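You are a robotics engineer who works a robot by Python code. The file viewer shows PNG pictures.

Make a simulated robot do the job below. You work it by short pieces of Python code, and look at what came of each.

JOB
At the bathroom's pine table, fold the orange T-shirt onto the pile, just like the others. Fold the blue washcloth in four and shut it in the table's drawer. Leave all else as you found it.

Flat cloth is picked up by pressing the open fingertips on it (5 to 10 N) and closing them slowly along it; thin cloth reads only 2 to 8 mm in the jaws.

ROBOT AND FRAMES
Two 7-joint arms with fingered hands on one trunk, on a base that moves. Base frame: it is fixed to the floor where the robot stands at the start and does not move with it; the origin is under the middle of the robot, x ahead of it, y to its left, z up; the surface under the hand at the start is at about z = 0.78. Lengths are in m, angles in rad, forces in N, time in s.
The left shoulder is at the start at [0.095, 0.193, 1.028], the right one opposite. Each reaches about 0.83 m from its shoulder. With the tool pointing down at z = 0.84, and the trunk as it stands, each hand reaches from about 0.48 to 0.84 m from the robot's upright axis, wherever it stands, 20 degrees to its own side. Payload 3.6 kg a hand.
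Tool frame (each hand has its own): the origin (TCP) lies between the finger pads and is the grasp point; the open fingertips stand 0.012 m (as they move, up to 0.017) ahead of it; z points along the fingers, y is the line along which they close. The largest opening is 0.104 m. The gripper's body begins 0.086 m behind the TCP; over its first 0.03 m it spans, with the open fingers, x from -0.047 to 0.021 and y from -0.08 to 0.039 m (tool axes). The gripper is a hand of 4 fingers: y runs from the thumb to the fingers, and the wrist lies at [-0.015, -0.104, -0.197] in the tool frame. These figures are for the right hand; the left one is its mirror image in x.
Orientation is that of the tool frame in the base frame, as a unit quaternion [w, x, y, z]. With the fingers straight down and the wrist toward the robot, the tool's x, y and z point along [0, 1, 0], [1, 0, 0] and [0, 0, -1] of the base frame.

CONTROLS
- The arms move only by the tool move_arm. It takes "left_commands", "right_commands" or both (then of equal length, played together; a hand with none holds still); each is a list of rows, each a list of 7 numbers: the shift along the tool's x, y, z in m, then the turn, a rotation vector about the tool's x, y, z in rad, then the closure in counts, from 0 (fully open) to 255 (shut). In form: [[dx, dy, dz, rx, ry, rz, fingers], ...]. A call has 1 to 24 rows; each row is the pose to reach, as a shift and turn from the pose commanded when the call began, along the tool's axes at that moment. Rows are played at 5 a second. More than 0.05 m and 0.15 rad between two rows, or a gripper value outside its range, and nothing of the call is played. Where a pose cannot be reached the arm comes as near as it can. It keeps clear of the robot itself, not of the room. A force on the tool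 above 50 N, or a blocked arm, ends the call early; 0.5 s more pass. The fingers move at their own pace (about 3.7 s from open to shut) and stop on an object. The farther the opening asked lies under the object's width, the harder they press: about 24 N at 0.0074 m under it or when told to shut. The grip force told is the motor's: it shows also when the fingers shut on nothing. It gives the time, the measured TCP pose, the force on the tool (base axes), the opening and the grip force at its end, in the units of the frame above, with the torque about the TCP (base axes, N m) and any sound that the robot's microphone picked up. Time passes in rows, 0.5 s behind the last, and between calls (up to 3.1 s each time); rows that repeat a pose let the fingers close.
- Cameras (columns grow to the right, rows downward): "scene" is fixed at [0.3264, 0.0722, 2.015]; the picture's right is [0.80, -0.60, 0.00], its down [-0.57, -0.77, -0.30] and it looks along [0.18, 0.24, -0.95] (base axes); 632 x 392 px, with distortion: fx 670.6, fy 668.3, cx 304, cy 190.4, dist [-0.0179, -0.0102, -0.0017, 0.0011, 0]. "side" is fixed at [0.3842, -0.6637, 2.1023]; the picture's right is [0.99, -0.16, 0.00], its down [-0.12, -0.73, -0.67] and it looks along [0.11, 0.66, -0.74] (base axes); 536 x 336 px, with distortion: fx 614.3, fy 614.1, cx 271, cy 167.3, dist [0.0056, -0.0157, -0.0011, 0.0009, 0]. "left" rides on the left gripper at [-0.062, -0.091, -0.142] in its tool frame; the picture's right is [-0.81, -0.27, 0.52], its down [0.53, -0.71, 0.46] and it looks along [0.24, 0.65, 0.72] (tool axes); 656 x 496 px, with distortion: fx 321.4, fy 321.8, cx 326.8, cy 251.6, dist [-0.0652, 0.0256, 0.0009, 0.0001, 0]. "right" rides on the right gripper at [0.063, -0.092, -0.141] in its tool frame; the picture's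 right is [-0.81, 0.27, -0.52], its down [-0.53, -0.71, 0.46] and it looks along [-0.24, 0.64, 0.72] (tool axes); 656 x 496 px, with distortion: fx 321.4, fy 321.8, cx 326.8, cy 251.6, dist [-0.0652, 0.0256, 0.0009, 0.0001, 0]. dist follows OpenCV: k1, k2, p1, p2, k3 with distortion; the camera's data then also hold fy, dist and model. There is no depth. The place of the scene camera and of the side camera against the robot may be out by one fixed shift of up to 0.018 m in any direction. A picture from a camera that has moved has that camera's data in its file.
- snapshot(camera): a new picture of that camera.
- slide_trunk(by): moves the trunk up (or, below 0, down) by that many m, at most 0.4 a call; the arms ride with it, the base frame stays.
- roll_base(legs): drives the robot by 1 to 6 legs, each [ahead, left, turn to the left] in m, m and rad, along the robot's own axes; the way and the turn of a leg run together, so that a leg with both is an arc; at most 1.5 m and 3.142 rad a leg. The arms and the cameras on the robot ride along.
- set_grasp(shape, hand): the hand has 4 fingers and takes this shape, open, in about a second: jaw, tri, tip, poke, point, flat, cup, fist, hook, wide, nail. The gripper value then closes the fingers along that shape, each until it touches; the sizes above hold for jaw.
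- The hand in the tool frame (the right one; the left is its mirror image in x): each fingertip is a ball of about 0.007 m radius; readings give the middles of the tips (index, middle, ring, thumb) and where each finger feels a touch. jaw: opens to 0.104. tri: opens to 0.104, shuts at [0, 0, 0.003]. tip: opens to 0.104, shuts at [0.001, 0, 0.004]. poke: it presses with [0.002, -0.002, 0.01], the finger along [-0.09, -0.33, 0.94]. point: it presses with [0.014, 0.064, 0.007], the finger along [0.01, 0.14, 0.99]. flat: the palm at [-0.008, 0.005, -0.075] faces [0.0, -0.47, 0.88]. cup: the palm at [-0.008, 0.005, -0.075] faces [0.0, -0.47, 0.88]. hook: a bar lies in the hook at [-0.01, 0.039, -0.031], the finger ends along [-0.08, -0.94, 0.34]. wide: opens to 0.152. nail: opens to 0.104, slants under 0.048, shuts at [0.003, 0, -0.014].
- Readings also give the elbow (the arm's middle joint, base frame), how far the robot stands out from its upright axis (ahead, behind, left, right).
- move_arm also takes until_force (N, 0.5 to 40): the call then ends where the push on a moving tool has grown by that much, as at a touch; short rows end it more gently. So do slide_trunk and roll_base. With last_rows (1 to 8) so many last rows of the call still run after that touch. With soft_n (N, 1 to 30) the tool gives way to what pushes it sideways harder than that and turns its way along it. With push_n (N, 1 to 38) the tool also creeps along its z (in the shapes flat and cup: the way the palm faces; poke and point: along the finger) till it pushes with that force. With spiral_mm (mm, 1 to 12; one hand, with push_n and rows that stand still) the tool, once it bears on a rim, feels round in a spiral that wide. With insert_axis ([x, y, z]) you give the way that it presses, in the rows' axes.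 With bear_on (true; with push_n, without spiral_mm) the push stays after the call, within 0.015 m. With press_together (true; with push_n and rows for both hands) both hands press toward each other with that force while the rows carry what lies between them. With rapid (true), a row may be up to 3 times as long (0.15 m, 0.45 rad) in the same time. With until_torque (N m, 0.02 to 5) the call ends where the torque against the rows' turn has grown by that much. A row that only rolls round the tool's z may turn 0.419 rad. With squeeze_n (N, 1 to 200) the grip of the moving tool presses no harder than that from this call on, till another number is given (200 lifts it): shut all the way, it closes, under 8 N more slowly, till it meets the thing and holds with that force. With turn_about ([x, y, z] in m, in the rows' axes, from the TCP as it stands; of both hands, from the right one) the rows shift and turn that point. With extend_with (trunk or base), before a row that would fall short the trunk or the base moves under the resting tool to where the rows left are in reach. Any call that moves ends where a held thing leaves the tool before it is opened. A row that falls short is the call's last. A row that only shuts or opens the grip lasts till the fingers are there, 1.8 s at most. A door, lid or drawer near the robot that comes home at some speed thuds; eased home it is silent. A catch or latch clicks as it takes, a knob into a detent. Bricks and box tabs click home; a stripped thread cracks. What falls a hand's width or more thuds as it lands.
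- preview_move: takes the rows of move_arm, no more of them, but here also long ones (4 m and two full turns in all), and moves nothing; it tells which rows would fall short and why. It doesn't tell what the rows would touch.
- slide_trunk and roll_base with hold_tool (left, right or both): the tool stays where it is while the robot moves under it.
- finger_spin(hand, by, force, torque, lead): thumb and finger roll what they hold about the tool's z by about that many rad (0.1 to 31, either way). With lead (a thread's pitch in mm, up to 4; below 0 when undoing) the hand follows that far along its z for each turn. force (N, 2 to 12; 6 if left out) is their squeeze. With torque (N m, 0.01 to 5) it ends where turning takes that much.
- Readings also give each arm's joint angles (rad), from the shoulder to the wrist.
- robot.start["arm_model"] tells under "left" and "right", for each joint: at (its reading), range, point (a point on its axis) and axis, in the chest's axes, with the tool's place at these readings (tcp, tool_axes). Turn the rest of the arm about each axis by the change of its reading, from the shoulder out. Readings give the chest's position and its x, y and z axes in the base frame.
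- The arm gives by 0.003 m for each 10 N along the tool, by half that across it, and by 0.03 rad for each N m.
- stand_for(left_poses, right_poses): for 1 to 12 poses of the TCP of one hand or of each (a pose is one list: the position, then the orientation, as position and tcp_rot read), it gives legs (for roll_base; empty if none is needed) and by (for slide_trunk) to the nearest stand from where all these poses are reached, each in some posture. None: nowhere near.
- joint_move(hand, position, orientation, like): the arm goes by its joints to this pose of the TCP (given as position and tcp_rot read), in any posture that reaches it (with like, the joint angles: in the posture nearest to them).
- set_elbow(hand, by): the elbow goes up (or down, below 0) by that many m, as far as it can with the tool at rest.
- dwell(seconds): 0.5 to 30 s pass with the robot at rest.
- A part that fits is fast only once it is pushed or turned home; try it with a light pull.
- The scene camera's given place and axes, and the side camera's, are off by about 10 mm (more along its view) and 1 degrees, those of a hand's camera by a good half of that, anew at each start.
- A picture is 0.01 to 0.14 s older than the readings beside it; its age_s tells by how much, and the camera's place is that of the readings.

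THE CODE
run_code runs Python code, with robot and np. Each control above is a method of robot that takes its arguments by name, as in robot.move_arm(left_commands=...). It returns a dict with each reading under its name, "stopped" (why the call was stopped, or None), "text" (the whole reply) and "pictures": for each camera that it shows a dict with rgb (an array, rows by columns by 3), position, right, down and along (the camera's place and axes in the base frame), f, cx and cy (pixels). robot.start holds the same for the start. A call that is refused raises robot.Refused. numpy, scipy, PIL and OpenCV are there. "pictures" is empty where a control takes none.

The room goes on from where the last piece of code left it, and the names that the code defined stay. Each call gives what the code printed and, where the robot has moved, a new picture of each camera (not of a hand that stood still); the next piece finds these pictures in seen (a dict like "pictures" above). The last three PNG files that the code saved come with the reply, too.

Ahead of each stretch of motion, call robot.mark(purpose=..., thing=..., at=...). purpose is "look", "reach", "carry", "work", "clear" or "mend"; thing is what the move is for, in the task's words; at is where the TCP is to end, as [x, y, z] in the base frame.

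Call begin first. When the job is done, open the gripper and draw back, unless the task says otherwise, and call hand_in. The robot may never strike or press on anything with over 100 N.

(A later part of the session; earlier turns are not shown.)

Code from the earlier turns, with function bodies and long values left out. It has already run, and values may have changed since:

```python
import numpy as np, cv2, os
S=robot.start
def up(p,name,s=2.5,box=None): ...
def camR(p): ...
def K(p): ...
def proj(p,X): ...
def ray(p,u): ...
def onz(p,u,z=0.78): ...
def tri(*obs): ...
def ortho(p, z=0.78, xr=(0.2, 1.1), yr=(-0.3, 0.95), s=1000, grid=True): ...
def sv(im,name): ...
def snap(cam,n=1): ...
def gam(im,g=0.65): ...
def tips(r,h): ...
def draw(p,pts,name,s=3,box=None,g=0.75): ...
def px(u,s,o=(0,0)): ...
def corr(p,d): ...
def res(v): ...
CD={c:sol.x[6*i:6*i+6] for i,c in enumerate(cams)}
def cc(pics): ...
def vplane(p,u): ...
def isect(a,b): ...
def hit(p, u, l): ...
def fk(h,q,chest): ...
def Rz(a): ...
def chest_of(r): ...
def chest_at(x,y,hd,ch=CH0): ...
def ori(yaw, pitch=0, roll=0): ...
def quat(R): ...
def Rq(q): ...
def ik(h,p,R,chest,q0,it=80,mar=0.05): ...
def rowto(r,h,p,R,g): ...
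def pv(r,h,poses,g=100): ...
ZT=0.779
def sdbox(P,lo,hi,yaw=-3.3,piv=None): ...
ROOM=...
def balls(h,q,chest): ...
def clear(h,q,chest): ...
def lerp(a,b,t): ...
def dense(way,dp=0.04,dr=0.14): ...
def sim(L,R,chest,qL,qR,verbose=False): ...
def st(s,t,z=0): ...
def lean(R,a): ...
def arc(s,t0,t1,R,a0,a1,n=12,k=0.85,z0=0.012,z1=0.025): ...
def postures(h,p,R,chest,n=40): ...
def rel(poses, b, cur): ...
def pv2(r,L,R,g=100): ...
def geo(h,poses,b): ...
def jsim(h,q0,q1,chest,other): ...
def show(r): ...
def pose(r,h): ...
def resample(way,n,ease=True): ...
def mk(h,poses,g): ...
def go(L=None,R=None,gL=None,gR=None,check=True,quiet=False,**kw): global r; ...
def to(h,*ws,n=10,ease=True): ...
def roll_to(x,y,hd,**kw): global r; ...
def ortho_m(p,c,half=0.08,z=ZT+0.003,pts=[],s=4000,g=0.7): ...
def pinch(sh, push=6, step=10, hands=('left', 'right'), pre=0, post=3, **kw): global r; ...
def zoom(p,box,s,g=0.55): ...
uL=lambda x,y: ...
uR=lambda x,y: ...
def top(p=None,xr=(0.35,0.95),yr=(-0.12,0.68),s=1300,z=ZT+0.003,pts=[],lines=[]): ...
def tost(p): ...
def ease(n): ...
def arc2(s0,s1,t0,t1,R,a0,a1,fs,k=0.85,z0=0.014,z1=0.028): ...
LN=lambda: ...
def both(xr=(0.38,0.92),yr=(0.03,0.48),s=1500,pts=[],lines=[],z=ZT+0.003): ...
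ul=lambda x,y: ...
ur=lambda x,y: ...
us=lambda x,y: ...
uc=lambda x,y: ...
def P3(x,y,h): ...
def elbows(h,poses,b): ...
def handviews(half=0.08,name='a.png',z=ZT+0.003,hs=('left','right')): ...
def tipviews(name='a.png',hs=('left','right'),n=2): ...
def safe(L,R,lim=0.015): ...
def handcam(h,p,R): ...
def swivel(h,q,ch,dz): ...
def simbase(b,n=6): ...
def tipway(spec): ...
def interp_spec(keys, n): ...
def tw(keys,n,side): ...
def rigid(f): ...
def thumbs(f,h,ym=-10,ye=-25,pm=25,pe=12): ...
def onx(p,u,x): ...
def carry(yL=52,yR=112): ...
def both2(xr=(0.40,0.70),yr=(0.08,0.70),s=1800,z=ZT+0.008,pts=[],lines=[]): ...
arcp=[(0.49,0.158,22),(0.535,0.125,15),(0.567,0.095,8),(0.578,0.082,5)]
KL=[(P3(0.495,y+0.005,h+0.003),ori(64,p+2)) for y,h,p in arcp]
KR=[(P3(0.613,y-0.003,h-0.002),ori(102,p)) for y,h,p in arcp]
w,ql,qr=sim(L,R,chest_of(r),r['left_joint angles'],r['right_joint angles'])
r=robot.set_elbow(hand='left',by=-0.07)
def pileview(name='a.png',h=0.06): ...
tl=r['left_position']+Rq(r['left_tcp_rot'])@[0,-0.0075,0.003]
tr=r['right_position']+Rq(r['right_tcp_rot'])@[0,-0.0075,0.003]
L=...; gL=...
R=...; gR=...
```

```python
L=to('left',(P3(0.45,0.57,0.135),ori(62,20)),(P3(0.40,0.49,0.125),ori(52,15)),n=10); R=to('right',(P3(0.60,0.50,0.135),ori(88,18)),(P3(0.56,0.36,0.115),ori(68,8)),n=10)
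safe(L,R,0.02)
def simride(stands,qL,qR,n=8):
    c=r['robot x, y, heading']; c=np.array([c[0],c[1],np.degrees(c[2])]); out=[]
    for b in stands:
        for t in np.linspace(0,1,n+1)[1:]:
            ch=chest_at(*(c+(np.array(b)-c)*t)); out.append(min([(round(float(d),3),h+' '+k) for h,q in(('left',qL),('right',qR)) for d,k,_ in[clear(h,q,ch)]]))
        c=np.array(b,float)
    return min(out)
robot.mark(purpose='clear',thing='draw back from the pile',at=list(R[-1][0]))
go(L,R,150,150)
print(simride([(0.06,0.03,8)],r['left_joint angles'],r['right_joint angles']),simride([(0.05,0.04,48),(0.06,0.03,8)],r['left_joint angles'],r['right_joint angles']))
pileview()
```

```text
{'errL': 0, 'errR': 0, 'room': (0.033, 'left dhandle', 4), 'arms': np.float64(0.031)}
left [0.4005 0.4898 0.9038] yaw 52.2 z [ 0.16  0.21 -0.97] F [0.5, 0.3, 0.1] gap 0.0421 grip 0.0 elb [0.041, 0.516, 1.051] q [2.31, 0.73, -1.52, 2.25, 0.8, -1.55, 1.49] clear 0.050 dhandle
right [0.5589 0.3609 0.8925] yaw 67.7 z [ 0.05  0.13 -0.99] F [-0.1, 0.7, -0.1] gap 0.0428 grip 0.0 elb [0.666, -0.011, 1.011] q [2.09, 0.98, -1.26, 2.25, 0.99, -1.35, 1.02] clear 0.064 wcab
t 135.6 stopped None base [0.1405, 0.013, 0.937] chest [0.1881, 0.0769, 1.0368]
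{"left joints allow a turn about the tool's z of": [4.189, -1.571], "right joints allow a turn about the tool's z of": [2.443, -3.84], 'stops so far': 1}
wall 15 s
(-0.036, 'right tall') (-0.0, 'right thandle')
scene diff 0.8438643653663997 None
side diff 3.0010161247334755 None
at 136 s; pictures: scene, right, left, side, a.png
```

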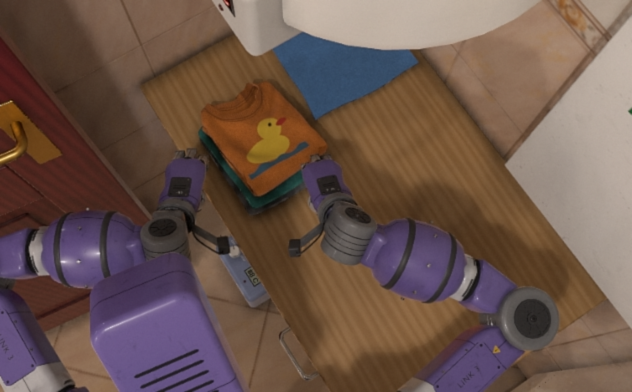

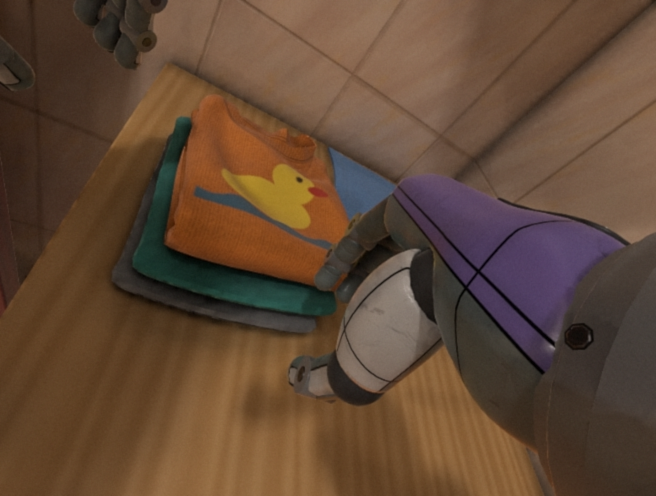

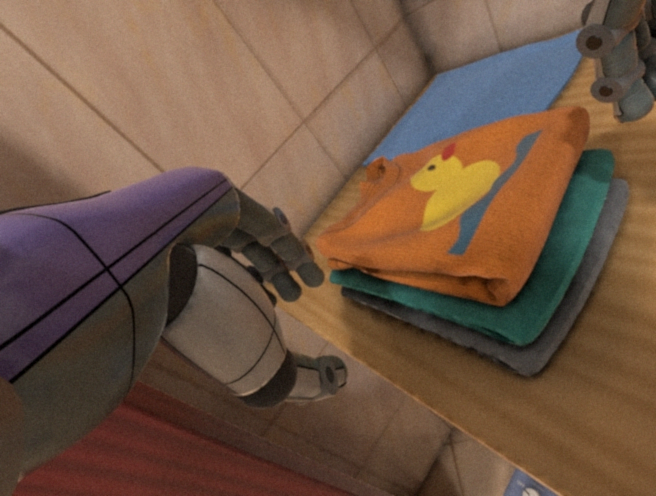

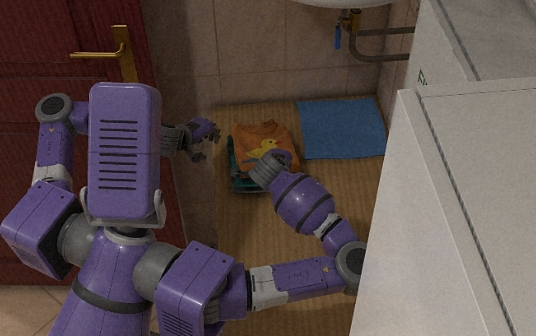

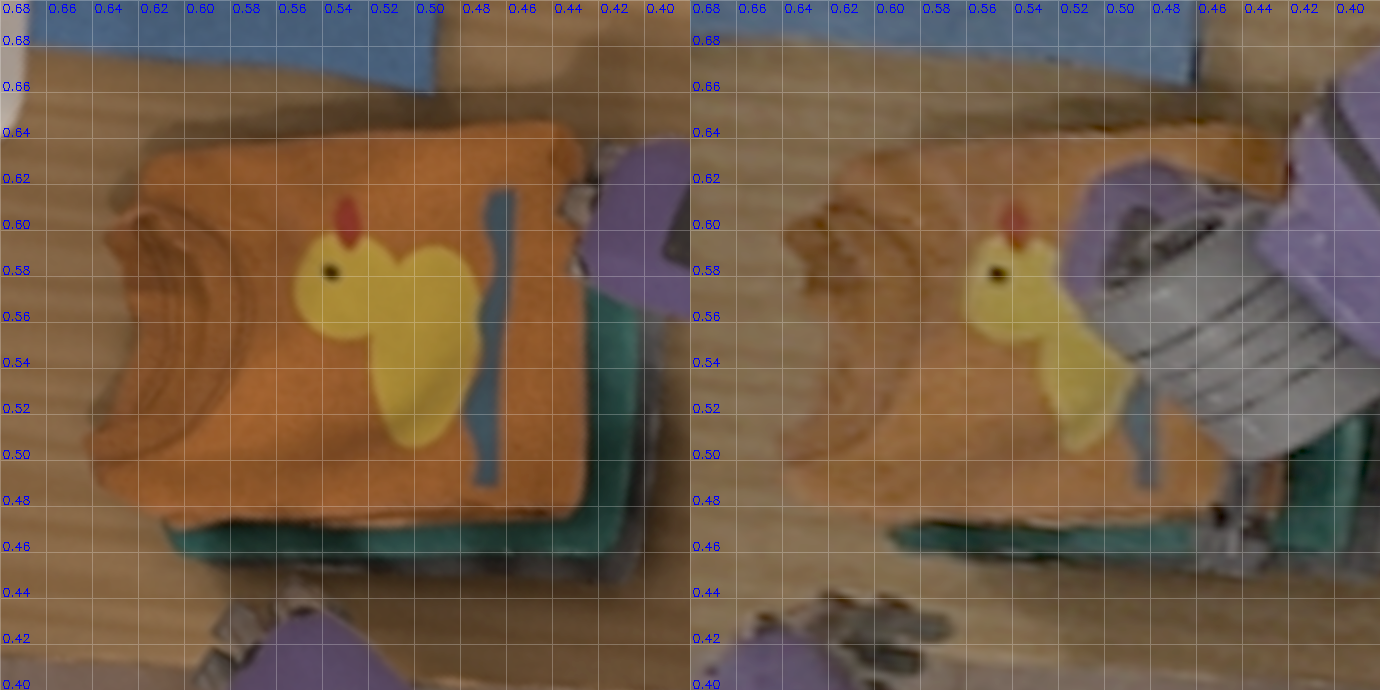

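```python
import inspect,time
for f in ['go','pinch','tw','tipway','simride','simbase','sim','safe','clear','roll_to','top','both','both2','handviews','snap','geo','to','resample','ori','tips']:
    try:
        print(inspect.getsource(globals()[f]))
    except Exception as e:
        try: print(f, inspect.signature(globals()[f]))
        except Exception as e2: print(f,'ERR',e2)
print(ROOM)
print(r['text'])
a=snap('scene',3); b=snap('side',3)
print(type(a), a.keys() if hasattr(a,'keys') else None)
```

```text
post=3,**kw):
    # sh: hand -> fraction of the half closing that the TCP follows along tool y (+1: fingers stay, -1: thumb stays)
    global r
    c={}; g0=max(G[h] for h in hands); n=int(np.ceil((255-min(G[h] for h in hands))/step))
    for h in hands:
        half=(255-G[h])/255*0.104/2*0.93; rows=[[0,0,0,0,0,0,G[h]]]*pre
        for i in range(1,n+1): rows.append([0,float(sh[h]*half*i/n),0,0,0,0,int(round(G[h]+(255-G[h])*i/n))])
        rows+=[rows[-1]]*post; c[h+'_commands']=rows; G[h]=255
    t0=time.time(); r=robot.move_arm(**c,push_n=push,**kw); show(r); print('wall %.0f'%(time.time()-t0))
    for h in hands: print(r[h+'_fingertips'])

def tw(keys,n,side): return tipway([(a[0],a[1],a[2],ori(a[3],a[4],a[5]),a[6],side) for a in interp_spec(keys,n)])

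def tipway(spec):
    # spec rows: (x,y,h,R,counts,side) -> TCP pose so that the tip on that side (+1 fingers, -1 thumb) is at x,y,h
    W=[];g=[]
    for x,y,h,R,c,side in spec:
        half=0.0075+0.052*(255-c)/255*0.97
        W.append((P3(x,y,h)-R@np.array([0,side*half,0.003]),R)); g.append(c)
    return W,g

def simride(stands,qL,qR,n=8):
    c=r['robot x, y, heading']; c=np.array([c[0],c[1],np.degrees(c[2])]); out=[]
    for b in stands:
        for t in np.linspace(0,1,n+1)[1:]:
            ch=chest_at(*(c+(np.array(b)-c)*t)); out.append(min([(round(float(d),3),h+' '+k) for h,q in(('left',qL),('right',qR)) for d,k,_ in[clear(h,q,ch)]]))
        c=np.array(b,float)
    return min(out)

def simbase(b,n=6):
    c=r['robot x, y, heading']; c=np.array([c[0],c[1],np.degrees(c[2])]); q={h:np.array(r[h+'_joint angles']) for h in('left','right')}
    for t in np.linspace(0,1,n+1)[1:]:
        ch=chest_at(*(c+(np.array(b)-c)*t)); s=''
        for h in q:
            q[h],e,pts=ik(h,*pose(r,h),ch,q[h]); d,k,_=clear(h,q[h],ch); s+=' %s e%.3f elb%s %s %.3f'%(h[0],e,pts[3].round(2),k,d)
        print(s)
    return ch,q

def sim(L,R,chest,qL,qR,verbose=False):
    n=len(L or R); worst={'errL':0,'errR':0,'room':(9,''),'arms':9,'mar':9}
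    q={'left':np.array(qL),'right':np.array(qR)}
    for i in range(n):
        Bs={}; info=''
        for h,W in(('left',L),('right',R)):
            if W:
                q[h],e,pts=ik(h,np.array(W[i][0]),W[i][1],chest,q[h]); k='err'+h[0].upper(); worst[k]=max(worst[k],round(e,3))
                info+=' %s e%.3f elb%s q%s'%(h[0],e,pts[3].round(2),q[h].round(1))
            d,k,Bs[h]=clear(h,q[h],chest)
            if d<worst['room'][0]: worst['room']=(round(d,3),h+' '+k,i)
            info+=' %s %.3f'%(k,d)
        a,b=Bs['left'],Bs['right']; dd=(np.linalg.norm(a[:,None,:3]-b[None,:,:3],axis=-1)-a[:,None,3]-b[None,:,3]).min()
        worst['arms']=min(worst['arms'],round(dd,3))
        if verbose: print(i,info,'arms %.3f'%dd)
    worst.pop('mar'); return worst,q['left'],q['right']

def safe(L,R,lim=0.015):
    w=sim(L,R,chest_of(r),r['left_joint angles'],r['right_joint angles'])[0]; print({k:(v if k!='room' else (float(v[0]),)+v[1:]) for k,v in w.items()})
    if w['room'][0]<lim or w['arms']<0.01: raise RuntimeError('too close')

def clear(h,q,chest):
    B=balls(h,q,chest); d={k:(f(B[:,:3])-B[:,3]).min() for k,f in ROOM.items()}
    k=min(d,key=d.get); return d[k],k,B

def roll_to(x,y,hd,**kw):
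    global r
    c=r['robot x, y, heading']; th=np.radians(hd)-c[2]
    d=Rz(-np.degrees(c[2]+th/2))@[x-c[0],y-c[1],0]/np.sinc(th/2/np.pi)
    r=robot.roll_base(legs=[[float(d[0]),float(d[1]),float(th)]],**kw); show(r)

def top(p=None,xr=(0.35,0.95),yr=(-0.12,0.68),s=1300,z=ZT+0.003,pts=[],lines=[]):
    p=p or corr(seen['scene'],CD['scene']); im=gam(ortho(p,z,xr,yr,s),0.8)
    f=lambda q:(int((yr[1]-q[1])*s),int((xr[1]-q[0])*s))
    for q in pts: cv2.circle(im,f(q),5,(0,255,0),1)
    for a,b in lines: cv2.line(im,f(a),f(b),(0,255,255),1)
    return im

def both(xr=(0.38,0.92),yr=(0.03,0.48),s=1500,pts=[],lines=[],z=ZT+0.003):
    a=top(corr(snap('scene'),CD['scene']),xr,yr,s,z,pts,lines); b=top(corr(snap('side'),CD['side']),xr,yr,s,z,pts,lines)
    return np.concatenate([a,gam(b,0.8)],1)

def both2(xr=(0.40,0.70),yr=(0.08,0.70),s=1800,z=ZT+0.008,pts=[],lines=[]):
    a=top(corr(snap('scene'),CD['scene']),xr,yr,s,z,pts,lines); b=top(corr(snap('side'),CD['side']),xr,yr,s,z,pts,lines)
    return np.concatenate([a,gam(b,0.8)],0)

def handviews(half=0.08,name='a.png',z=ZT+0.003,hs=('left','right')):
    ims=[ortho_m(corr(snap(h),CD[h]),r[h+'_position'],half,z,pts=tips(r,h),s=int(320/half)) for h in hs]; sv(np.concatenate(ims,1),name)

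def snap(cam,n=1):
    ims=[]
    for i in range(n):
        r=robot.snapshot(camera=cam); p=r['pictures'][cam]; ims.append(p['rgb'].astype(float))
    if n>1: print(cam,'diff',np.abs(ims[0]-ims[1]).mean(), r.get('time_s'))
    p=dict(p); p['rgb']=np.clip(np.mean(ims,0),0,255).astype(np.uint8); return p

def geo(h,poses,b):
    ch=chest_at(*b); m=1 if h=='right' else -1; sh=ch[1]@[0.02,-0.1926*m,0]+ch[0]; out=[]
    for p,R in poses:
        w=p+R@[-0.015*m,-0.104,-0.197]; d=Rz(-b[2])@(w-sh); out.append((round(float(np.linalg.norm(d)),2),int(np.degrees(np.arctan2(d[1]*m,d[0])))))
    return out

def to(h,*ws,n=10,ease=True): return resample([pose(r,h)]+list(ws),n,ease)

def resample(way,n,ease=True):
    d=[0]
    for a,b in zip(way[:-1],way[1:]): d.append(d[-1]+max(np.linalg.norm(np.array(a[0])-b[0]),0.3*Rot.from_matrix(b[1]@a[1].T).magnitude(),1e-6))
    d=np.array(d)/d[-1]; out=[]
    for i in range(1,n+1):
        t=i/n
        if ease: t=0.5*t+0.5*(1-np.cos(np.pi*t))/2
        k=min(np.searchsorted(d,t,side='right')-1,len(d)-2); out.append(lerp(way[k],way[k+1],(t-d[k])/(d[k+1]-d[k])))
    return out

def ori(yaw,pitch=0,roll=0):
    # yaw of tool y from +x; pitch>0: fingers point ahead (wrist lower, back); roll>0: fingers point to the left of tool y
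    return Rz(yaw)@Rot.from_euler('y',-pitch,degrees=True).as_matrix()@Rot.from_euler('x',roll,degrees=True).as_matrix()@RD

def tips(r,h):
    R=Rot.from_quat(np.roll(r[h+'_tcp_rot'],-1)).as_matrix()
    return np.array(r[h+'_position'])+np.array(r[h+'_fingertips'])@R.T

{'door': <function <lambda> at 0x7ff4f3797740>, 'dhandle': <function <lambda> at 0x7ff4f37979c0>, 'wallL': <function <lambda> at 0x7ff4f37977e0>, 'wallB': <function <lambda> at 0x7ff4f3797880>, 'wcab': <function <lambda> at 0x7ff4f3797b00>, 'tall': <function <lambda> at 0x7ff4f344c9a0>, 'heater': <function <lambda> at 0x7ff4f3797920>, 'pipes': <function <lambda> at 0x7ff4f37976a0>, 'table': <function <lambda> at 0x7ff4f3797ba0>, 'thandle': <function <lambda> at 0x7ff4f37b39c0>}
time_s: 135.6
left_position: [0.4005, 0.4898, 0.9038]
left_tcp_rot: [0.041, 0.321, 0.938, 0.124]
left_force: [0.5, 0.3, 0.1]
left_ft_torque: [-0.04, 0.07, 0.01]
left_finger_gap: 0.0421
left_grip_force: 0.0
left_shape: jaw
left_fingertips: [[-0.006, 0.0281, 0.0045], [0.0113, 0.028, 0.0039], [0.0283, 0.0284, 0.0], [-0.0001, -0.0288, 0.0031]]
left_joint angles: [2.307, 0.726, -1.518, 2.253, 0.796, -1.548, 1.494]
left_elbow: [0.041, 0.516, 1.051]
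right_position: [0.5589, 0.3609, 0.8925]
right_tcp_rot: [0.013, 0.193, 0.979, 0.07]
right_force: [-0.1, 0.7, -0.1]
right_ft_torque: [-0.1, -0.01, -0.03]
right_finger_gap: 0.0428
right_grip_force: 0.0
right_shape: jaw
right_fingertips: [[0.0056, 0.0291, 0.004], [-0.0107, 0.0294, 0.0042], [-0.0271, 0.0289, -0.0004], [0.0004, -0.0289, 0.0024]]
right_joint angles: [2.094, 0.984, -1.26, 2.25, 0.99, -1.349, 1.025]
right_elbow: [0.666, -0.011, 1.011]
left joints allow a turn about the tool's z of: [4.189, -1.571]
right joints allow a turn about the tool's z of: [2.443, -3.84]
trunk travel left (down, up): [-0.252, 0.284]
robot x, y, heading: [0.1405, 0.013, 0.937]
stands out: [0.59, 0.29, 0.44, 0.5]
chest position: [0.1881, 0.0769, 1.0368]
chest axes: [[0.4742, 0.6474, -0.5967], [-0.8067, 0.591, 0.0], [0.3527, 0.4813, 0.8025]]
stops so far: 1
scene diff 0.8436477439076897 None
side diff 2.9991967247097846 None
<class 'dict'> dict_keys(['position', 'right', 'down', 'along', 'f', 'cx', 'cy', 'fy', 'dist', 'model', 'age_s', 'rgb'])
at 136 s; pictures: none, as the robot has not moved
```

```python
sv(cv2.resize(gam(a['rgb'],0.8),None,fx=2,fy=2,interpolation=cv2.INTER_CUBIC),'a.png')
sv(cv2.resize(gam(b['rgb'],0.8),None,fx=2.3,fy=2.3,interpolation=cv2.INTER_CUBIC),'b.png')
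sv(both((0.3,1.0),(-0.15,0.85),800),'c.png')
```

```text
at 136 s; pictures: a.png, b.png, c.png
```

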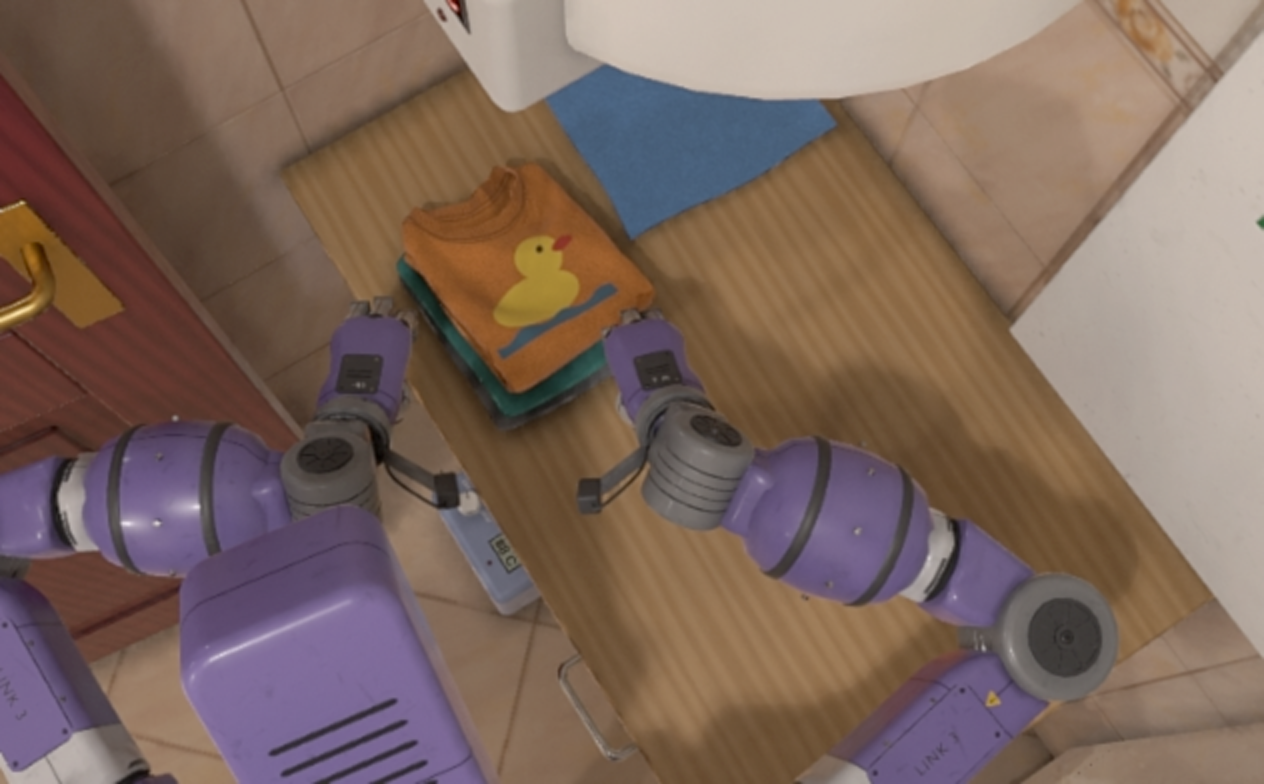

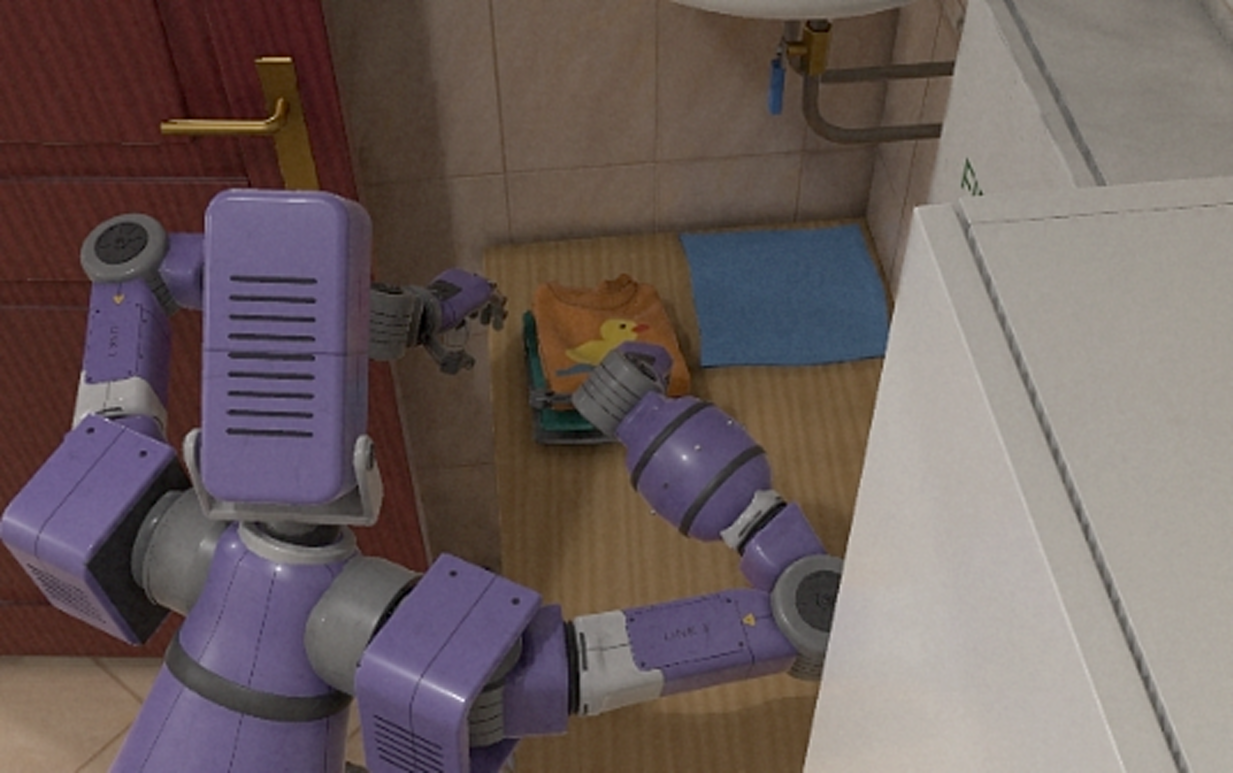

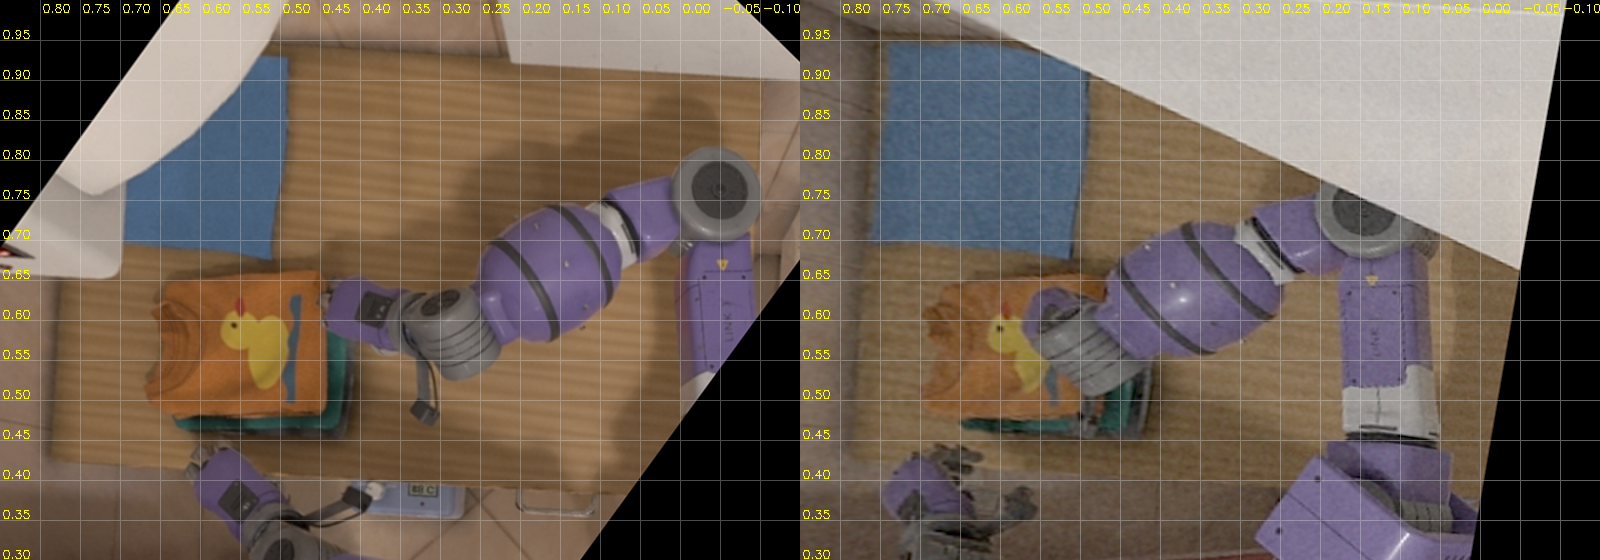

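```python
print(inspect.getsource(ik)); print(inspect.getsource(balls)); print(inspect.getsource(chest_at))
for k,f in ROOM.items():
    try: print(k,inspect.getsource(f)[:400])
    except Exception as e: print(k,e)
qL=np.array(r['left_joint angles']); qR=np.array(r['right_joint angles'])
for fin in [(0.06,0.06,-10),(0.09,0.06,0),(0.05,0.07,-15)]:
  res=[]
  for x in(-0.04,0.0,0.03):
    for y in(0.02,0.05,0.08):
      for hd in(25,35,42):
        res.append((simride([(x,y,hd),fin],qL,qR),(x,y,hd)))
  res.sort(reverse=True); print(fin,res[:4])
  print(geo('left',[(P3(0.805,0.525,0.015),ori(0,1.2)),(P3(0.78,0.08,0.015),ori(0,1.2))],fin))
```

```text
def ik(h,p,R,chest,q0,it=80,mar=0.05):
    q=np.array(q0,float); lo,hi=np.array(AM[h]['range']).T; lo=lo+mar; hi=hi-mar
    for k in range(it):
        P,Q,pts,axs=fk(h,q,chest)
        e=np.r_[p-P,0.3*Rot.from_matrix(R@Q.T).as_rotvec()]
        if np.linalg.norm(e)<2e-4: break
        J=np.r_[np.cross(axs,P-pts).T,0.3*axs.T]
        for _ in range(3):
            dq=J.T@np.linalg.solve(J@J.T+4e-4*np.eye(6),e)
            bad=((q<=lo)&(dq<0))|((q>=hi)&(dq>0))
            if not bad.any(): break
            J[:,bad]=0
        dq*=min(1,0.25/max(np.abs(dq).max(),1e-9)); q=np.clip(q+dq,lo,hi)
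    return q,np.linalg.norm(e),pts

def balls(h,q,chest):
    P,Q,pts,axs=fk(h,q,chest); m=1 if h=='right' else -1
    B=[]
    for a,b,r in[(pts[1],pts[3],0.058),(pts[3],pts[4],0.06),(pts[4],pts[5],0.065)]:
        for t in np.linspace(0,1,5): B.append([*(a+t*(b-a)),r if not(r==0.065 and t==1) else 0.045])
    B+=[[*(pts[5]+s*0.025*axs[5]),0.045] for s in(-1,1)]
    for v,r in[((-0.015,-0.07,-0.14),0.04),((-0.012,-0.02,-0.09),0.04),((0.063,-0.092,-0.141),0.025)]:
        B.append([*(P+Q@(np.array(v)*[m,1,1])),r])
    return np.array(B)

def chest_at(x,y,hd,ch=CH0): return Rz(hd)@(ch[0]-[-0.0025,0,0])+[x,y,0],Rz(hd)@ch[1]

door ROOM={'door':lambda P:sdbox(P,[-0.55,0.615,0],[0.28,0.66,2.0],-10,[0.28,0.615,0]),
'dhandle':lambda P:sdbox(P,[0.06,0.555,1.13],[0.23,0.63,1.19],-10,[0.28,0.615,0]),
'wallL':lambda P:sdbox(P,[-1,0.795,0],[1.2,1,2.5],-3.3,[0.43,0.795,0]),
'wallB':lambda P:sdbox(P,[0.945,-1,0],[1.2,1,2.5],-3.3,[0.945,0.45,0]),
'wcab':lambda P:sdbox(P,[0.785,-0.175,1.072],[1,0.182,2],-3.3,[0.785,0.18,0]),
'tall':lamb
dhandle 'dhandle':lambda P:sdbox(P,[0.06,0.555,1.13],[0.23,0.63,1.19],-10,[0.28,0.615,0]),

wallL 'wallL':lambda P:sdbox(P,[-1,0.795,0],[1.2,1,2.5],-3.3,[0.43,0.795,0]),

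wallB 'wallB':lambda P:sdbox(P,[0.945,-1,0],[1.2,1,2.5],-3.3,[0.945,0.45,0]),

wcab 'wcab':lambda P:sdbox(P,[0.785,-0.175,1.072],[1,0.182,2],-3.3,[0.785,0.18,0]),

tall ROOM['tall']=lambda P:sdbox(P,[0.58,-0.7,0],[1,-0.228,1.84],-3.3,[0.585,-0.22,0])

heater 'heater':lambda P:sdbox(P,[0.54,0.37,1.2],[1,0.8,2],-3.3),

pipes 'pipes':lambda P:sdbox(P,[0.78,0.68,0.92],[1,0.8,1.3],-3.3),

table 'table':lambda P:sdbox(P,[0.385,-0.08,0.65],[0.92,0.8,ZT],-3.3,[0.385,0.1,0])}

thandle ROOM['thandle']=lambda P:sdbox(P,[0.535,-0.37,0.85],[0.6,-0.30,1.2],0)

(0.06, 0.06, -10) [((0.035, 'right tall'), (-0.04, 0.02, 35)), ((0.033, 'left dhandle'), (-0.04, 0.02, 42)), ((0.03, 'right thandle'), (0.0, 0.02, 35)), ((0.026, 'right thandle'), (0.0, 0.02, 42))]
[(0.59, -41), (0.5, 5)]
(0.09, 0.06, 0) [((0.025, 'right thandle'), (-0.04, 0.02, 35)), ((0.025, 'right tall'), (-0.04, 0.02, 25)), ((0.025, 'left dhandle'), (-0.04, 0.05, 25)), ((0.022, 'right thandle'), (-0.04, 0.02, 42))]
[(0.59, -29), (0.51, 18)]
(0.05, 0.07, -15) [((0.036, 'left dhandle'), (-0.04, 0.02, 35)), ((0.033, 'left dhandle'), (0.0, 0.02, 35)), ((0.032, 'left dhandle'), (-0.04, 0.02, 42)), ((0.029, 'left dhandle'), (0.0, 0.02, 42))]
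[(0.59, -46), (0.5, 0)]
at 136 s; pictures: none, as the robot has not moved
```

```python
def arcpts(c,b,n=10):
    th=np.radians(b[2]-c[2]); d=Rz(-(c[2]+np.degrees(th)/2))@[b[0]-c[0],b[1]-c[1],0]/np.sinc(th/2/np.pi)
    out=[]
    for t in np.linspace(0,1,n+1)[1:]:
        e=Rz(c[2]+np.degrees(th*t)/2)@(d*t*np.sinc(th*t/2/np.pi)); out.append((c[0]+e[0],c[1]+e[1],c[2]+np.degrees(th*t)))
    return out,[float(d[0]),float(d[1]),float(th)]
def here(): c=r['robot x, y, heading']; return (c[0],c[1],np.degrees(c[2]))
def simarc(stands,qL,qR):
    c=here(); out=[]; legs=[]
    for b in stands:
        ps,leg=arcpts(c,b); legs.append(leg); c=b
        for p in ps:
            ch=chest_at(*p); out+= [(round(float(d),3),h+' '+k,np.round(p,2).tolist()) for h,q in(('left',qL),('right',qR)) for d,k,_ in[clear(h,q,ch)]]
    return min(out),legs
for fin in [(0.10,0.06,0),(0.095,0.065,-4)]:
  res=[]
  for x in(-0.06,-0.03,0.0):
    for y in(-0.01,0.02,0.04):
      for hd in(15,22,30,38):
        res.append((simarc([(x,y,hd),fin],qL,qR)[0],(x,y,hd)))
  res.sort(reverse=True); print(fin); [print('  ',t) for t in res[:6]]
  print(geo('left',[(P3(0.805,0.525,0.015),ori(0,1.2)),(P3(0.78,0.03,0.015),ori(0,1.2))],fin))
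```

```text
(0.1, 0.06, 0)
   ((0.021, 'right thandle', [0.1, 0.06, 0.0]), (-0.06, 0.04, 30))
   ((0.021, 'right thandle', [0.1, 0.06, 0.0]), (-0.06, 0.04, 22))
   ((0.021, 'right thandle', [0.1, 0.06, 0.0]), (-0.06, 0.02, 30))
   ((0.021, 'right thandle', [0.1, 0.06, 0.0]), (-0.06, -0.01, 30))
   ((0.02, 'right thandle', [0.09, 0.06, 3.0]), (-0.03, 0.04, 30))
   ((0.02, 'right thandle', [0.09, 0.06, 3.0]), (-0.03, 0.02, 30))
[(0.58, -29), (0.52, 23)]
(0.095, 0.065, -4)
   ((0.035, 'left dhandle', [-0.01, 0.03, 21.2]), (-0.06, -0.01, 38))
   ((0.033, 'right thandle', [0.05, 0.05, 8.6]), (-0.03, -0.01, 38))
   ((0.032, 'left dhandle', [-0.02, 0.04, 19.8]), (-0.06, 0.02, 30))
   ((0.031, 'left dhandle', [0.0, 0.04, 19.8]), (-0.03, 0.02, 30))
   ((0.026, 'right tall', [0.04, 0.01, 37.84]), (-0.06, 0.04, 22))
   ((0.025, 'right tall', [0.02, -0.01, 39.47]), (-0.06, -0.01, 30))
[(0.57, -34), (0.51, 19)]
at 136 s; pictures: none, as the robot has not moved
```

```python
print(S['stands out'],S['chest position'],S['trunk travel left (down, up)'])
def PQ(p,R): return [float(v) for v in p]+[float(v) for v in quat(R)]
def standfor(**k):
    t=robot.stand_for(**{a:[PQ(*w) for w in v] for a,v in k.items()})
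    legs=t.get('legs'); c=np.array(here())
    if legs:
        for l in legs:
            e=Rz(c[2]+np.degrees(l[2])/2)@np.array([l[0],l[1],0])*np.sinc(l[2]/2/np.pi); c=c+[e[0],e[1],np.degrees(l[2])]
    return c.round(3),t.get('by'),t['text'][:300]
for p0,p1 in[(30,30),(30,5),(50,50)]:
    W=[(np.array([0.36,0.163,0.696]),ori(-3,p0)),(np.array([0.25,0.169,0.696]),ori(-3,(p0+p1)/2)),(np.array([0.14,0.176,0.696]),ori(-3,p1))]
    print(p0,p1,'L',standfor(left_poses=W)); print('   R',standfor(right_poses=W))
```

```text
[0.55, 0.29, 0.56, 0.34] [0.0787, -0.0, 1.0401] [-0.256, 0.28]
30 30 L (array([ 0.14 ,  0.013, 53.686]), 0.1, 'legs: []\nby: 0.1')
   R (array([-0.13 ,  0.025, 53.686]), 0.0, 'legs: [[-0.15, 0.225, 0.0]]\nby: 0.0')
30 5 L (array([ 0.14 ,  0.013, 53.686]), 0.2, 'legs: []\nby: 0.2')
   R (array([ 0.007, -0.168, 53.686]), 0.0, 'legs: [[-0.225, 0.0, 0.0]]\nby: 0.0')
50 50 L (array([ 0.14 ,  0.013, 53.686]), 0.0, 'legs: []\nby: 0.0')
   R (array([-0.114, -0.079, 53.686]), 0.0, 'legs: [[-0.225, 0.15, 0.0]]\nby: 0.0')
at 136 s; pictures: scene, side
```

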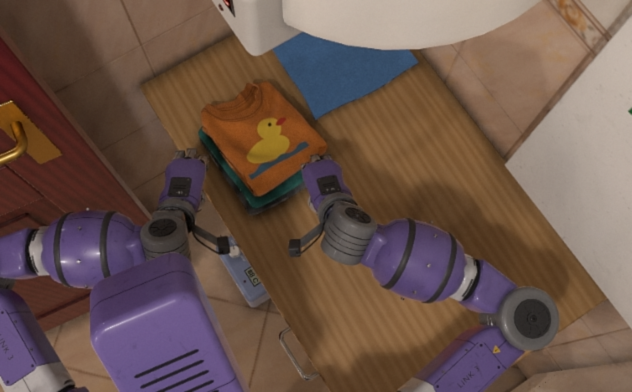

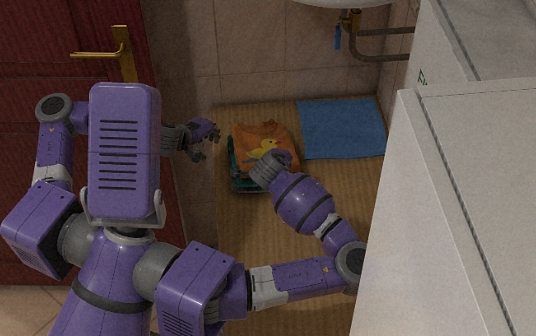

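```python
w,legs=simarc([(-0.03,0.018,30),(0.10,0.065,-5)],qL,qR); print(w,legs)
robot.mark(purpose='reach',thing='blue washcloth',at=[0.645,0.09,0.904])
t0=time.time(); r=robot.roll_base(legs=legs); show(r); print(r['stopped'],time.time()-t0, r['robot x, y, heading'])
```

```text
(0.029, 'right tall', [0.02, 0.01, 37.11]) [[-0.1245678625874572, 0.11830481299874893, -0.4134012244017012], [0.1392460899118268, 0.01802775680417995, -0.6108652381980153]]
left [0.643  0.0969 0.9036] yaw -6.2 z [ 0.26 -0.02 -0.97] F [0.1, 0.1, -0.6] gap 0.0421 grip 0.2 elb [0.476, 0.416, 1.051] q [2.31, 0.73, -1.52, 2.25, 0.8, -1.55, 1.49] clear 0.089 heater
right [ 0.6159 -0.1059  0.8922] yaw 9.4 z [ 0.14  0.02 -0.99] F [0.1, 0.4, -0.2] gap 0.0428 grip 0.2 elb [0.355, -0.392, 1.011] q [2.09, 0.98, -1.26, 2.25, 0.99, -1.35, 1.02] clear 0.038 thandle
t 139.2 stopped None base [0.1039, 0.069, -0.08] chest [0.1796, 0.0607, 1.0368]
{'stops so far': 1}
None 3.4314255714416504 [0.1039, 0.069, -0.08]
at 139 s; pictures: scene, right, left, side
```

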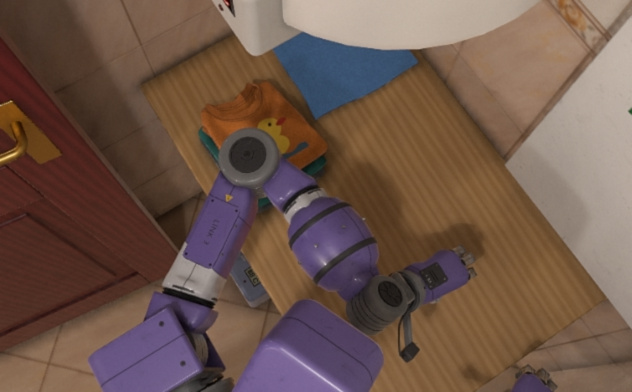

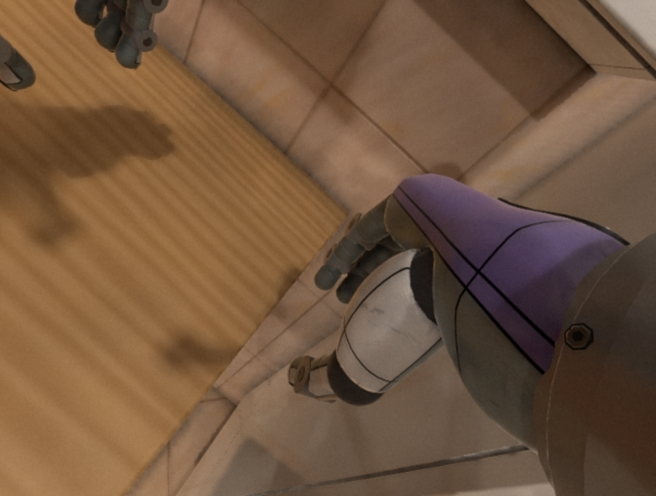

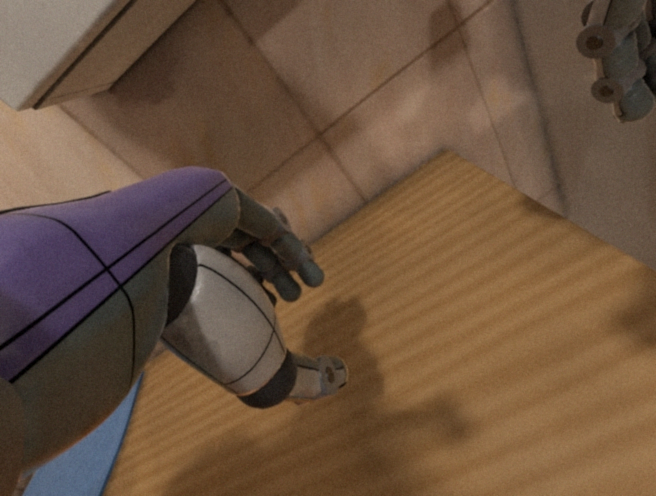

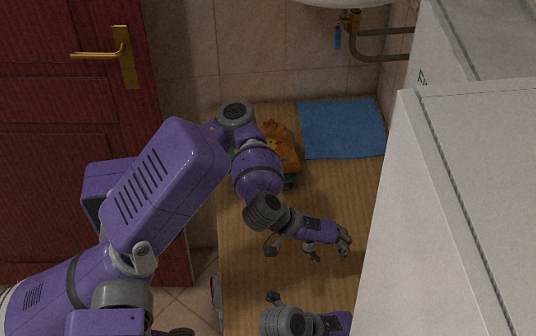

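```python
Ra=ori(-4.5,1.2)
L=to('left',(P3(0.76,0.36,0.085),ori(-5,5)),(P3(0.803,0.50,0.05),Ra),(P3(0.805,0.523,0.024),Ra),n=14)
ch=chest_of(r)
w,q1,_=sim(L,None,ch,r['left_joint angles'],r['right_joint angles'],verbose=True); print(w)
L2=resample([(P3(0.805,0.523,0.013),Ra),(P3(0.778,0.06,0.013),Ra)],12,False)
w,q2,_=sim(L2,None,ch,q1,r['right_joint angles'],verbose=True); print(w)
print(robot.preview_move(left_commands=mk('left',L+resample([L[-1],L2[0]],1)+L2[1::2],0))['text'][:600])
sv(both((0.6,1.0),(0.4,0.85),1600,pts=[(0.745,0.528),(0.865,0.518)]),'c.png')
```

```text
0  l e0.000 elb[0.47 0.43 1.05] q[ 2.3  0.8 -1.5  2.2  0.8 -1.5  1.4] heater 0.087 thandle 0.038 arms 0.080
1  l e0.000 elb[0.45 0.45 1.05] q[ 2.3  0.9 -1.5  2.2  0.8 -1.4  1.4] heater 0.089 thandle 0.038 arms 0.105
2  l e0.000 elb[0.44 0.47 1.04] q[ 2.3  0.9 -1.5  2.2  0.9 -1.4  1.3] heater 0.090 thandle 0.038 arms 0.135
3  l e0.000 elb[0.42 0.48 1.04] q[ 2.3  1.  -1.5  2.1  0.9 -1.3  1.2] heater 0.090 thandle 0.038 arms 0.171
4  l e0.000 elb[0.4  0.5  1.04] q[ 2.3  1.1 -1.5  2.1  0.9 -1.2  1.1] heater 0.085 thandle 0.038 arms 0.211
5  l e0.000 elb[0.39 0.51 1.03] q[ 2.3  1.1 -1.5  2.   1.  -1.1  0.9] heater 0.084 thandle 0.038 arms 0.253
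6  l e0.000 elb[0.38 0.51 1.03] q[ 2.3  1.2 -1.5  1.8  1.1 -1.1  0.8] heater 0.084 thandle 0.038 arms 0.269
7  l e0.000 elb[0.38 0.51 1.03] q[ 2.3  1.2 -1.5  1.7  1.2 -1.   0.6] door 0.083 thandle 0.038 arms 0.269
8  l e0.000 elb[0.38 0.51 1.03] q[ 2.2  1.2 -1.5  1.5  1.3 -1.   0.5] door 0.082 thandle 0.038 arms 0.269
9  l e0.000 elb[0.38 0.51 1.03] q[ 2.2  1.2 -1.5  1.4  1.4 -0.9  0.3] door 0.086 thandle 0.038 arms 0.269
10  l e0.000 elb[0.39 0.51 1.02] q[ 2.2  1.1 -1.5  1.2  1.5 -0.9  0.1] door 0.095 thandle 0.038 arms 0.269
11  l e0.000 elb[0.4  0.5  1.02] q[ 2.2  1.1 -1.5  1.1  1.6 -0.9 -0. ] table 0.102 thandle 0.038 arms 0.269
12  l e0.000 elb[0.41 0.49 1.02] q[ 2.1  1.1 -1.5  0.9  1.6 -0.9 -0.1] table 0.088 thandle 0.038 arms 0.269
13  l e0.000 elb[0.41 0.49 1.01] q[ 2.1  1.  -1.5  0.9  1.7 -0.9 -0.2] table 0.074 thandle 0.038 arms 0.269
{'errL': 0, 'errR': 0, 'room': (np.float64(0.038), 'right thandle', 0), 'arms': np.float64(0.08)}
0  l e0.000 elb[0.41 0.5  1.01] q[ 2.1  1.1 -1.5  1.   1.6 -0.8 -0. ] table 0.063 thandle 0.038 arms 0.269
1  l e0.000 elb[0.41 0.5  1.01] q[ 2.1  1.1 -1.6  1.2  1.5 -0.8  0.2] table 0.063 thandle 0.038 arms 0.269
2  l e0.000 elb[0.41 0.49 1.01] q[ 2.2  1.1 -1.6  1.3  1.4 -0.8  0.3] table 0.063 thandle 0.038 arms 0.269
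3  l e0.000 elb[0.42 0.49 1.01] q[ 2.2  1.  -1.6  1.4  1.3 -0.9  0.5] table 0.063 thandle 0.038 arms 0.269
4  l e0.000 elb[0.43 0.48 1.02] q[ 2.2  1.  -1.6  1.4  1.2 -0.9  0.6] table 0.063 thandle 0.038 arms 0.269
5  l e0.000 elb[0.44 0.47 1.02] q[ 2.2  0.9 -1.6  1.5  1.1 -0.9  0.7] table 0.063 thandle 0.038 arms 0.269
6  l e0.000 elb[0.45 0.45 1.02] q[ 2.2  0.9 -1.6  1.5  1.1 -1.   0.8] table 0.063 thandle 0.038 arms 0.269
7  l e0.000 elb[0.47 0.43 1.02] q[ 2.2  0.8 -1.6  1.5  1.  -1.   0.9] table 0.063 thandle 0.038 arms 0.238
8  l e0.000 elb[0.48 0.41 1.02] q[ 2.2  0.7 -1.7  1.5  1.  -1.1  1. ] table 0.063 thandle 0.038 arms 0.202
9  l e0.000 elb[0.49 0.38 1.02] q[ 2.2  0.6 -1.7  1.5  1.  -1.1  1.1] table 0.063 thandle 0.038 arms 0.166
10  l e0.000 elb[0.51 0.36 1.01] q[ 2.2  0.5 -1.6  1.5  1.  -1.1  1.1] table 0.063 thandle 0.038 arms 0.132
11  l e0.000 elb[0.52 0.33 1.01] q[ 2.2  0.4 -1.6  1.4  0.9 -1.2  1.2] table 0.063 thandle 0.038 arms 0.099
{'errL': 0, 'errR': 0, 'room': (np.float64(0.038), 'right thandle', 0), 'arms': np.float64(0.099)}
every row is in reach
left fingertips at the last pose, as now bent (base frame): [[0.805, 0.052, 0.789], [0.807, 0.069, 0.789], [0.809, 0.086, 0.793], [0.749, 0.062, 0.789]]
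at 139 s; pictures: scene, side, c.png
```

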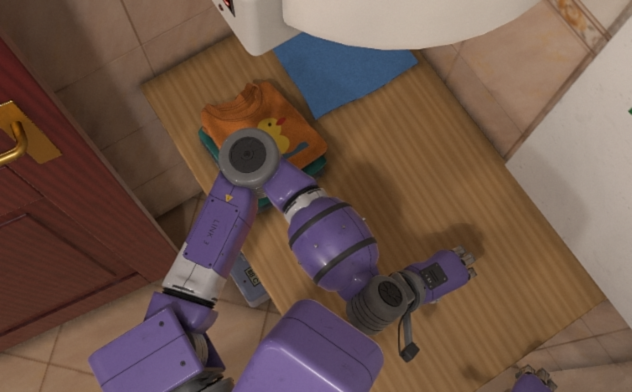

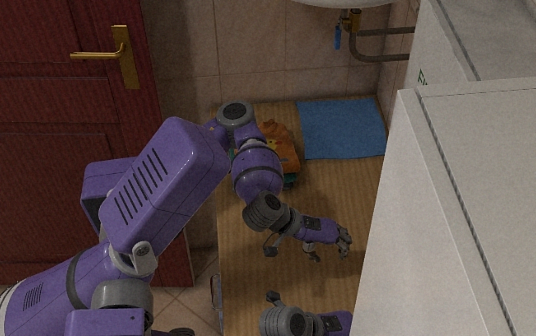

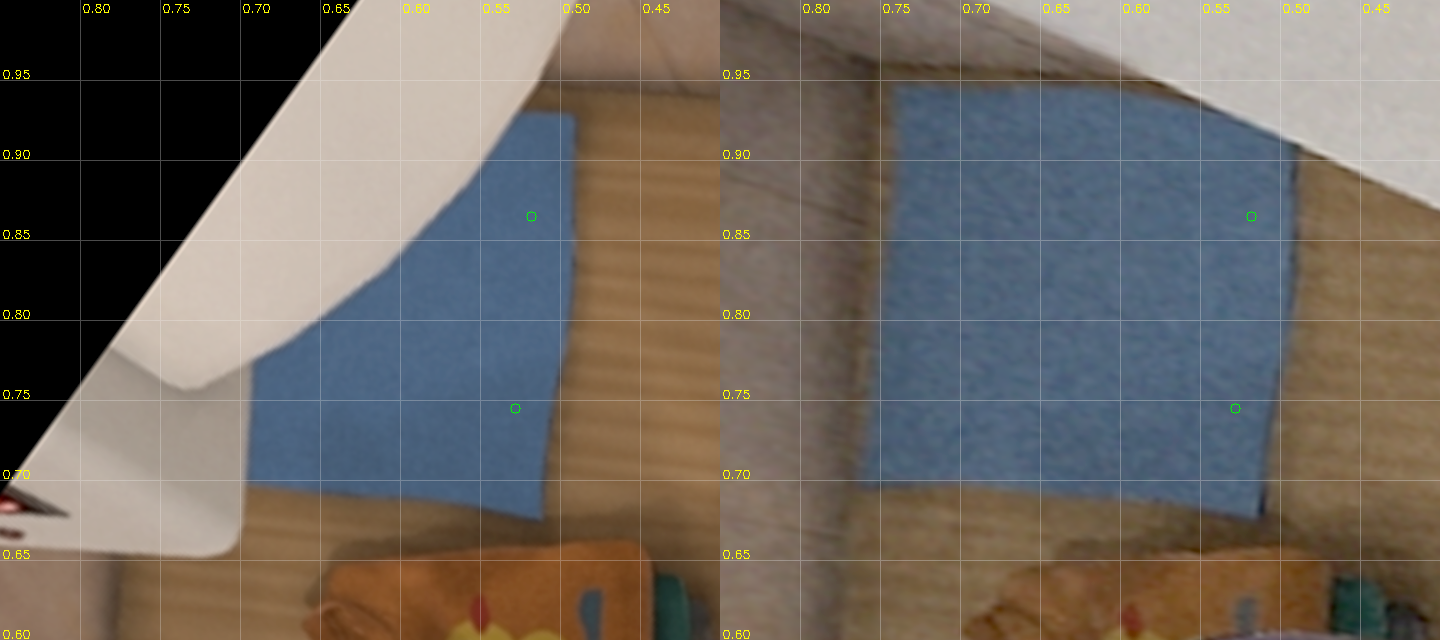

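```python
robot.mark(purpose='reach',thing='blue washcloth',at=[0.805,0.523,ZT+0.014])
go(L=L,gL=[int(v) for v in np.maximum(150-14*np.arange(1,15),8)])
print(tips(r,'left').round(4))
handviews(0.16,hs=('left',))
```

```text
left [0.8049 0.5231 0.8022] yaw -4.3 z [ 0.02 -0.   -1.  ] F [0.0, 0.0, 0.0] gap 0.0974 grip 0.1 elb [0.414, 0.489, 1.008] q [2.1, 1.03, -1.47, 0.86, 1.66, -0.89, -0.22] clear 0.073 table
right [ 0.6159 -0.106   0.8924] yaw 9.4 z [ 0.14  0.02 -0.99] F [0.2, -0.1, 0.0] gap 0.0428 grip 0.0 elb [0.356, -0.392, 1.011] q [2.09, 0.98, -1.26, 2.25, 0.99, -1.35, 1.02] clear 0.038 thandle
t 142.4 stopped None base [0.1042, 0.069, -0.08] chest [0.1797, 0.0607, 1.0368]
{"left joints allow a turn about the tool's z of": [0.349, -1.571], 'stops so far': 1}
wall 4 s
[[0.8597 0.5132 0.7994]
 [0.8625 0.5306 0.8005]
 [0.8655 0.5472 0.8025]
 [0.7471 0.5277 0.7986]]
at 142 s; pictures: scene, left, side, a.png
```

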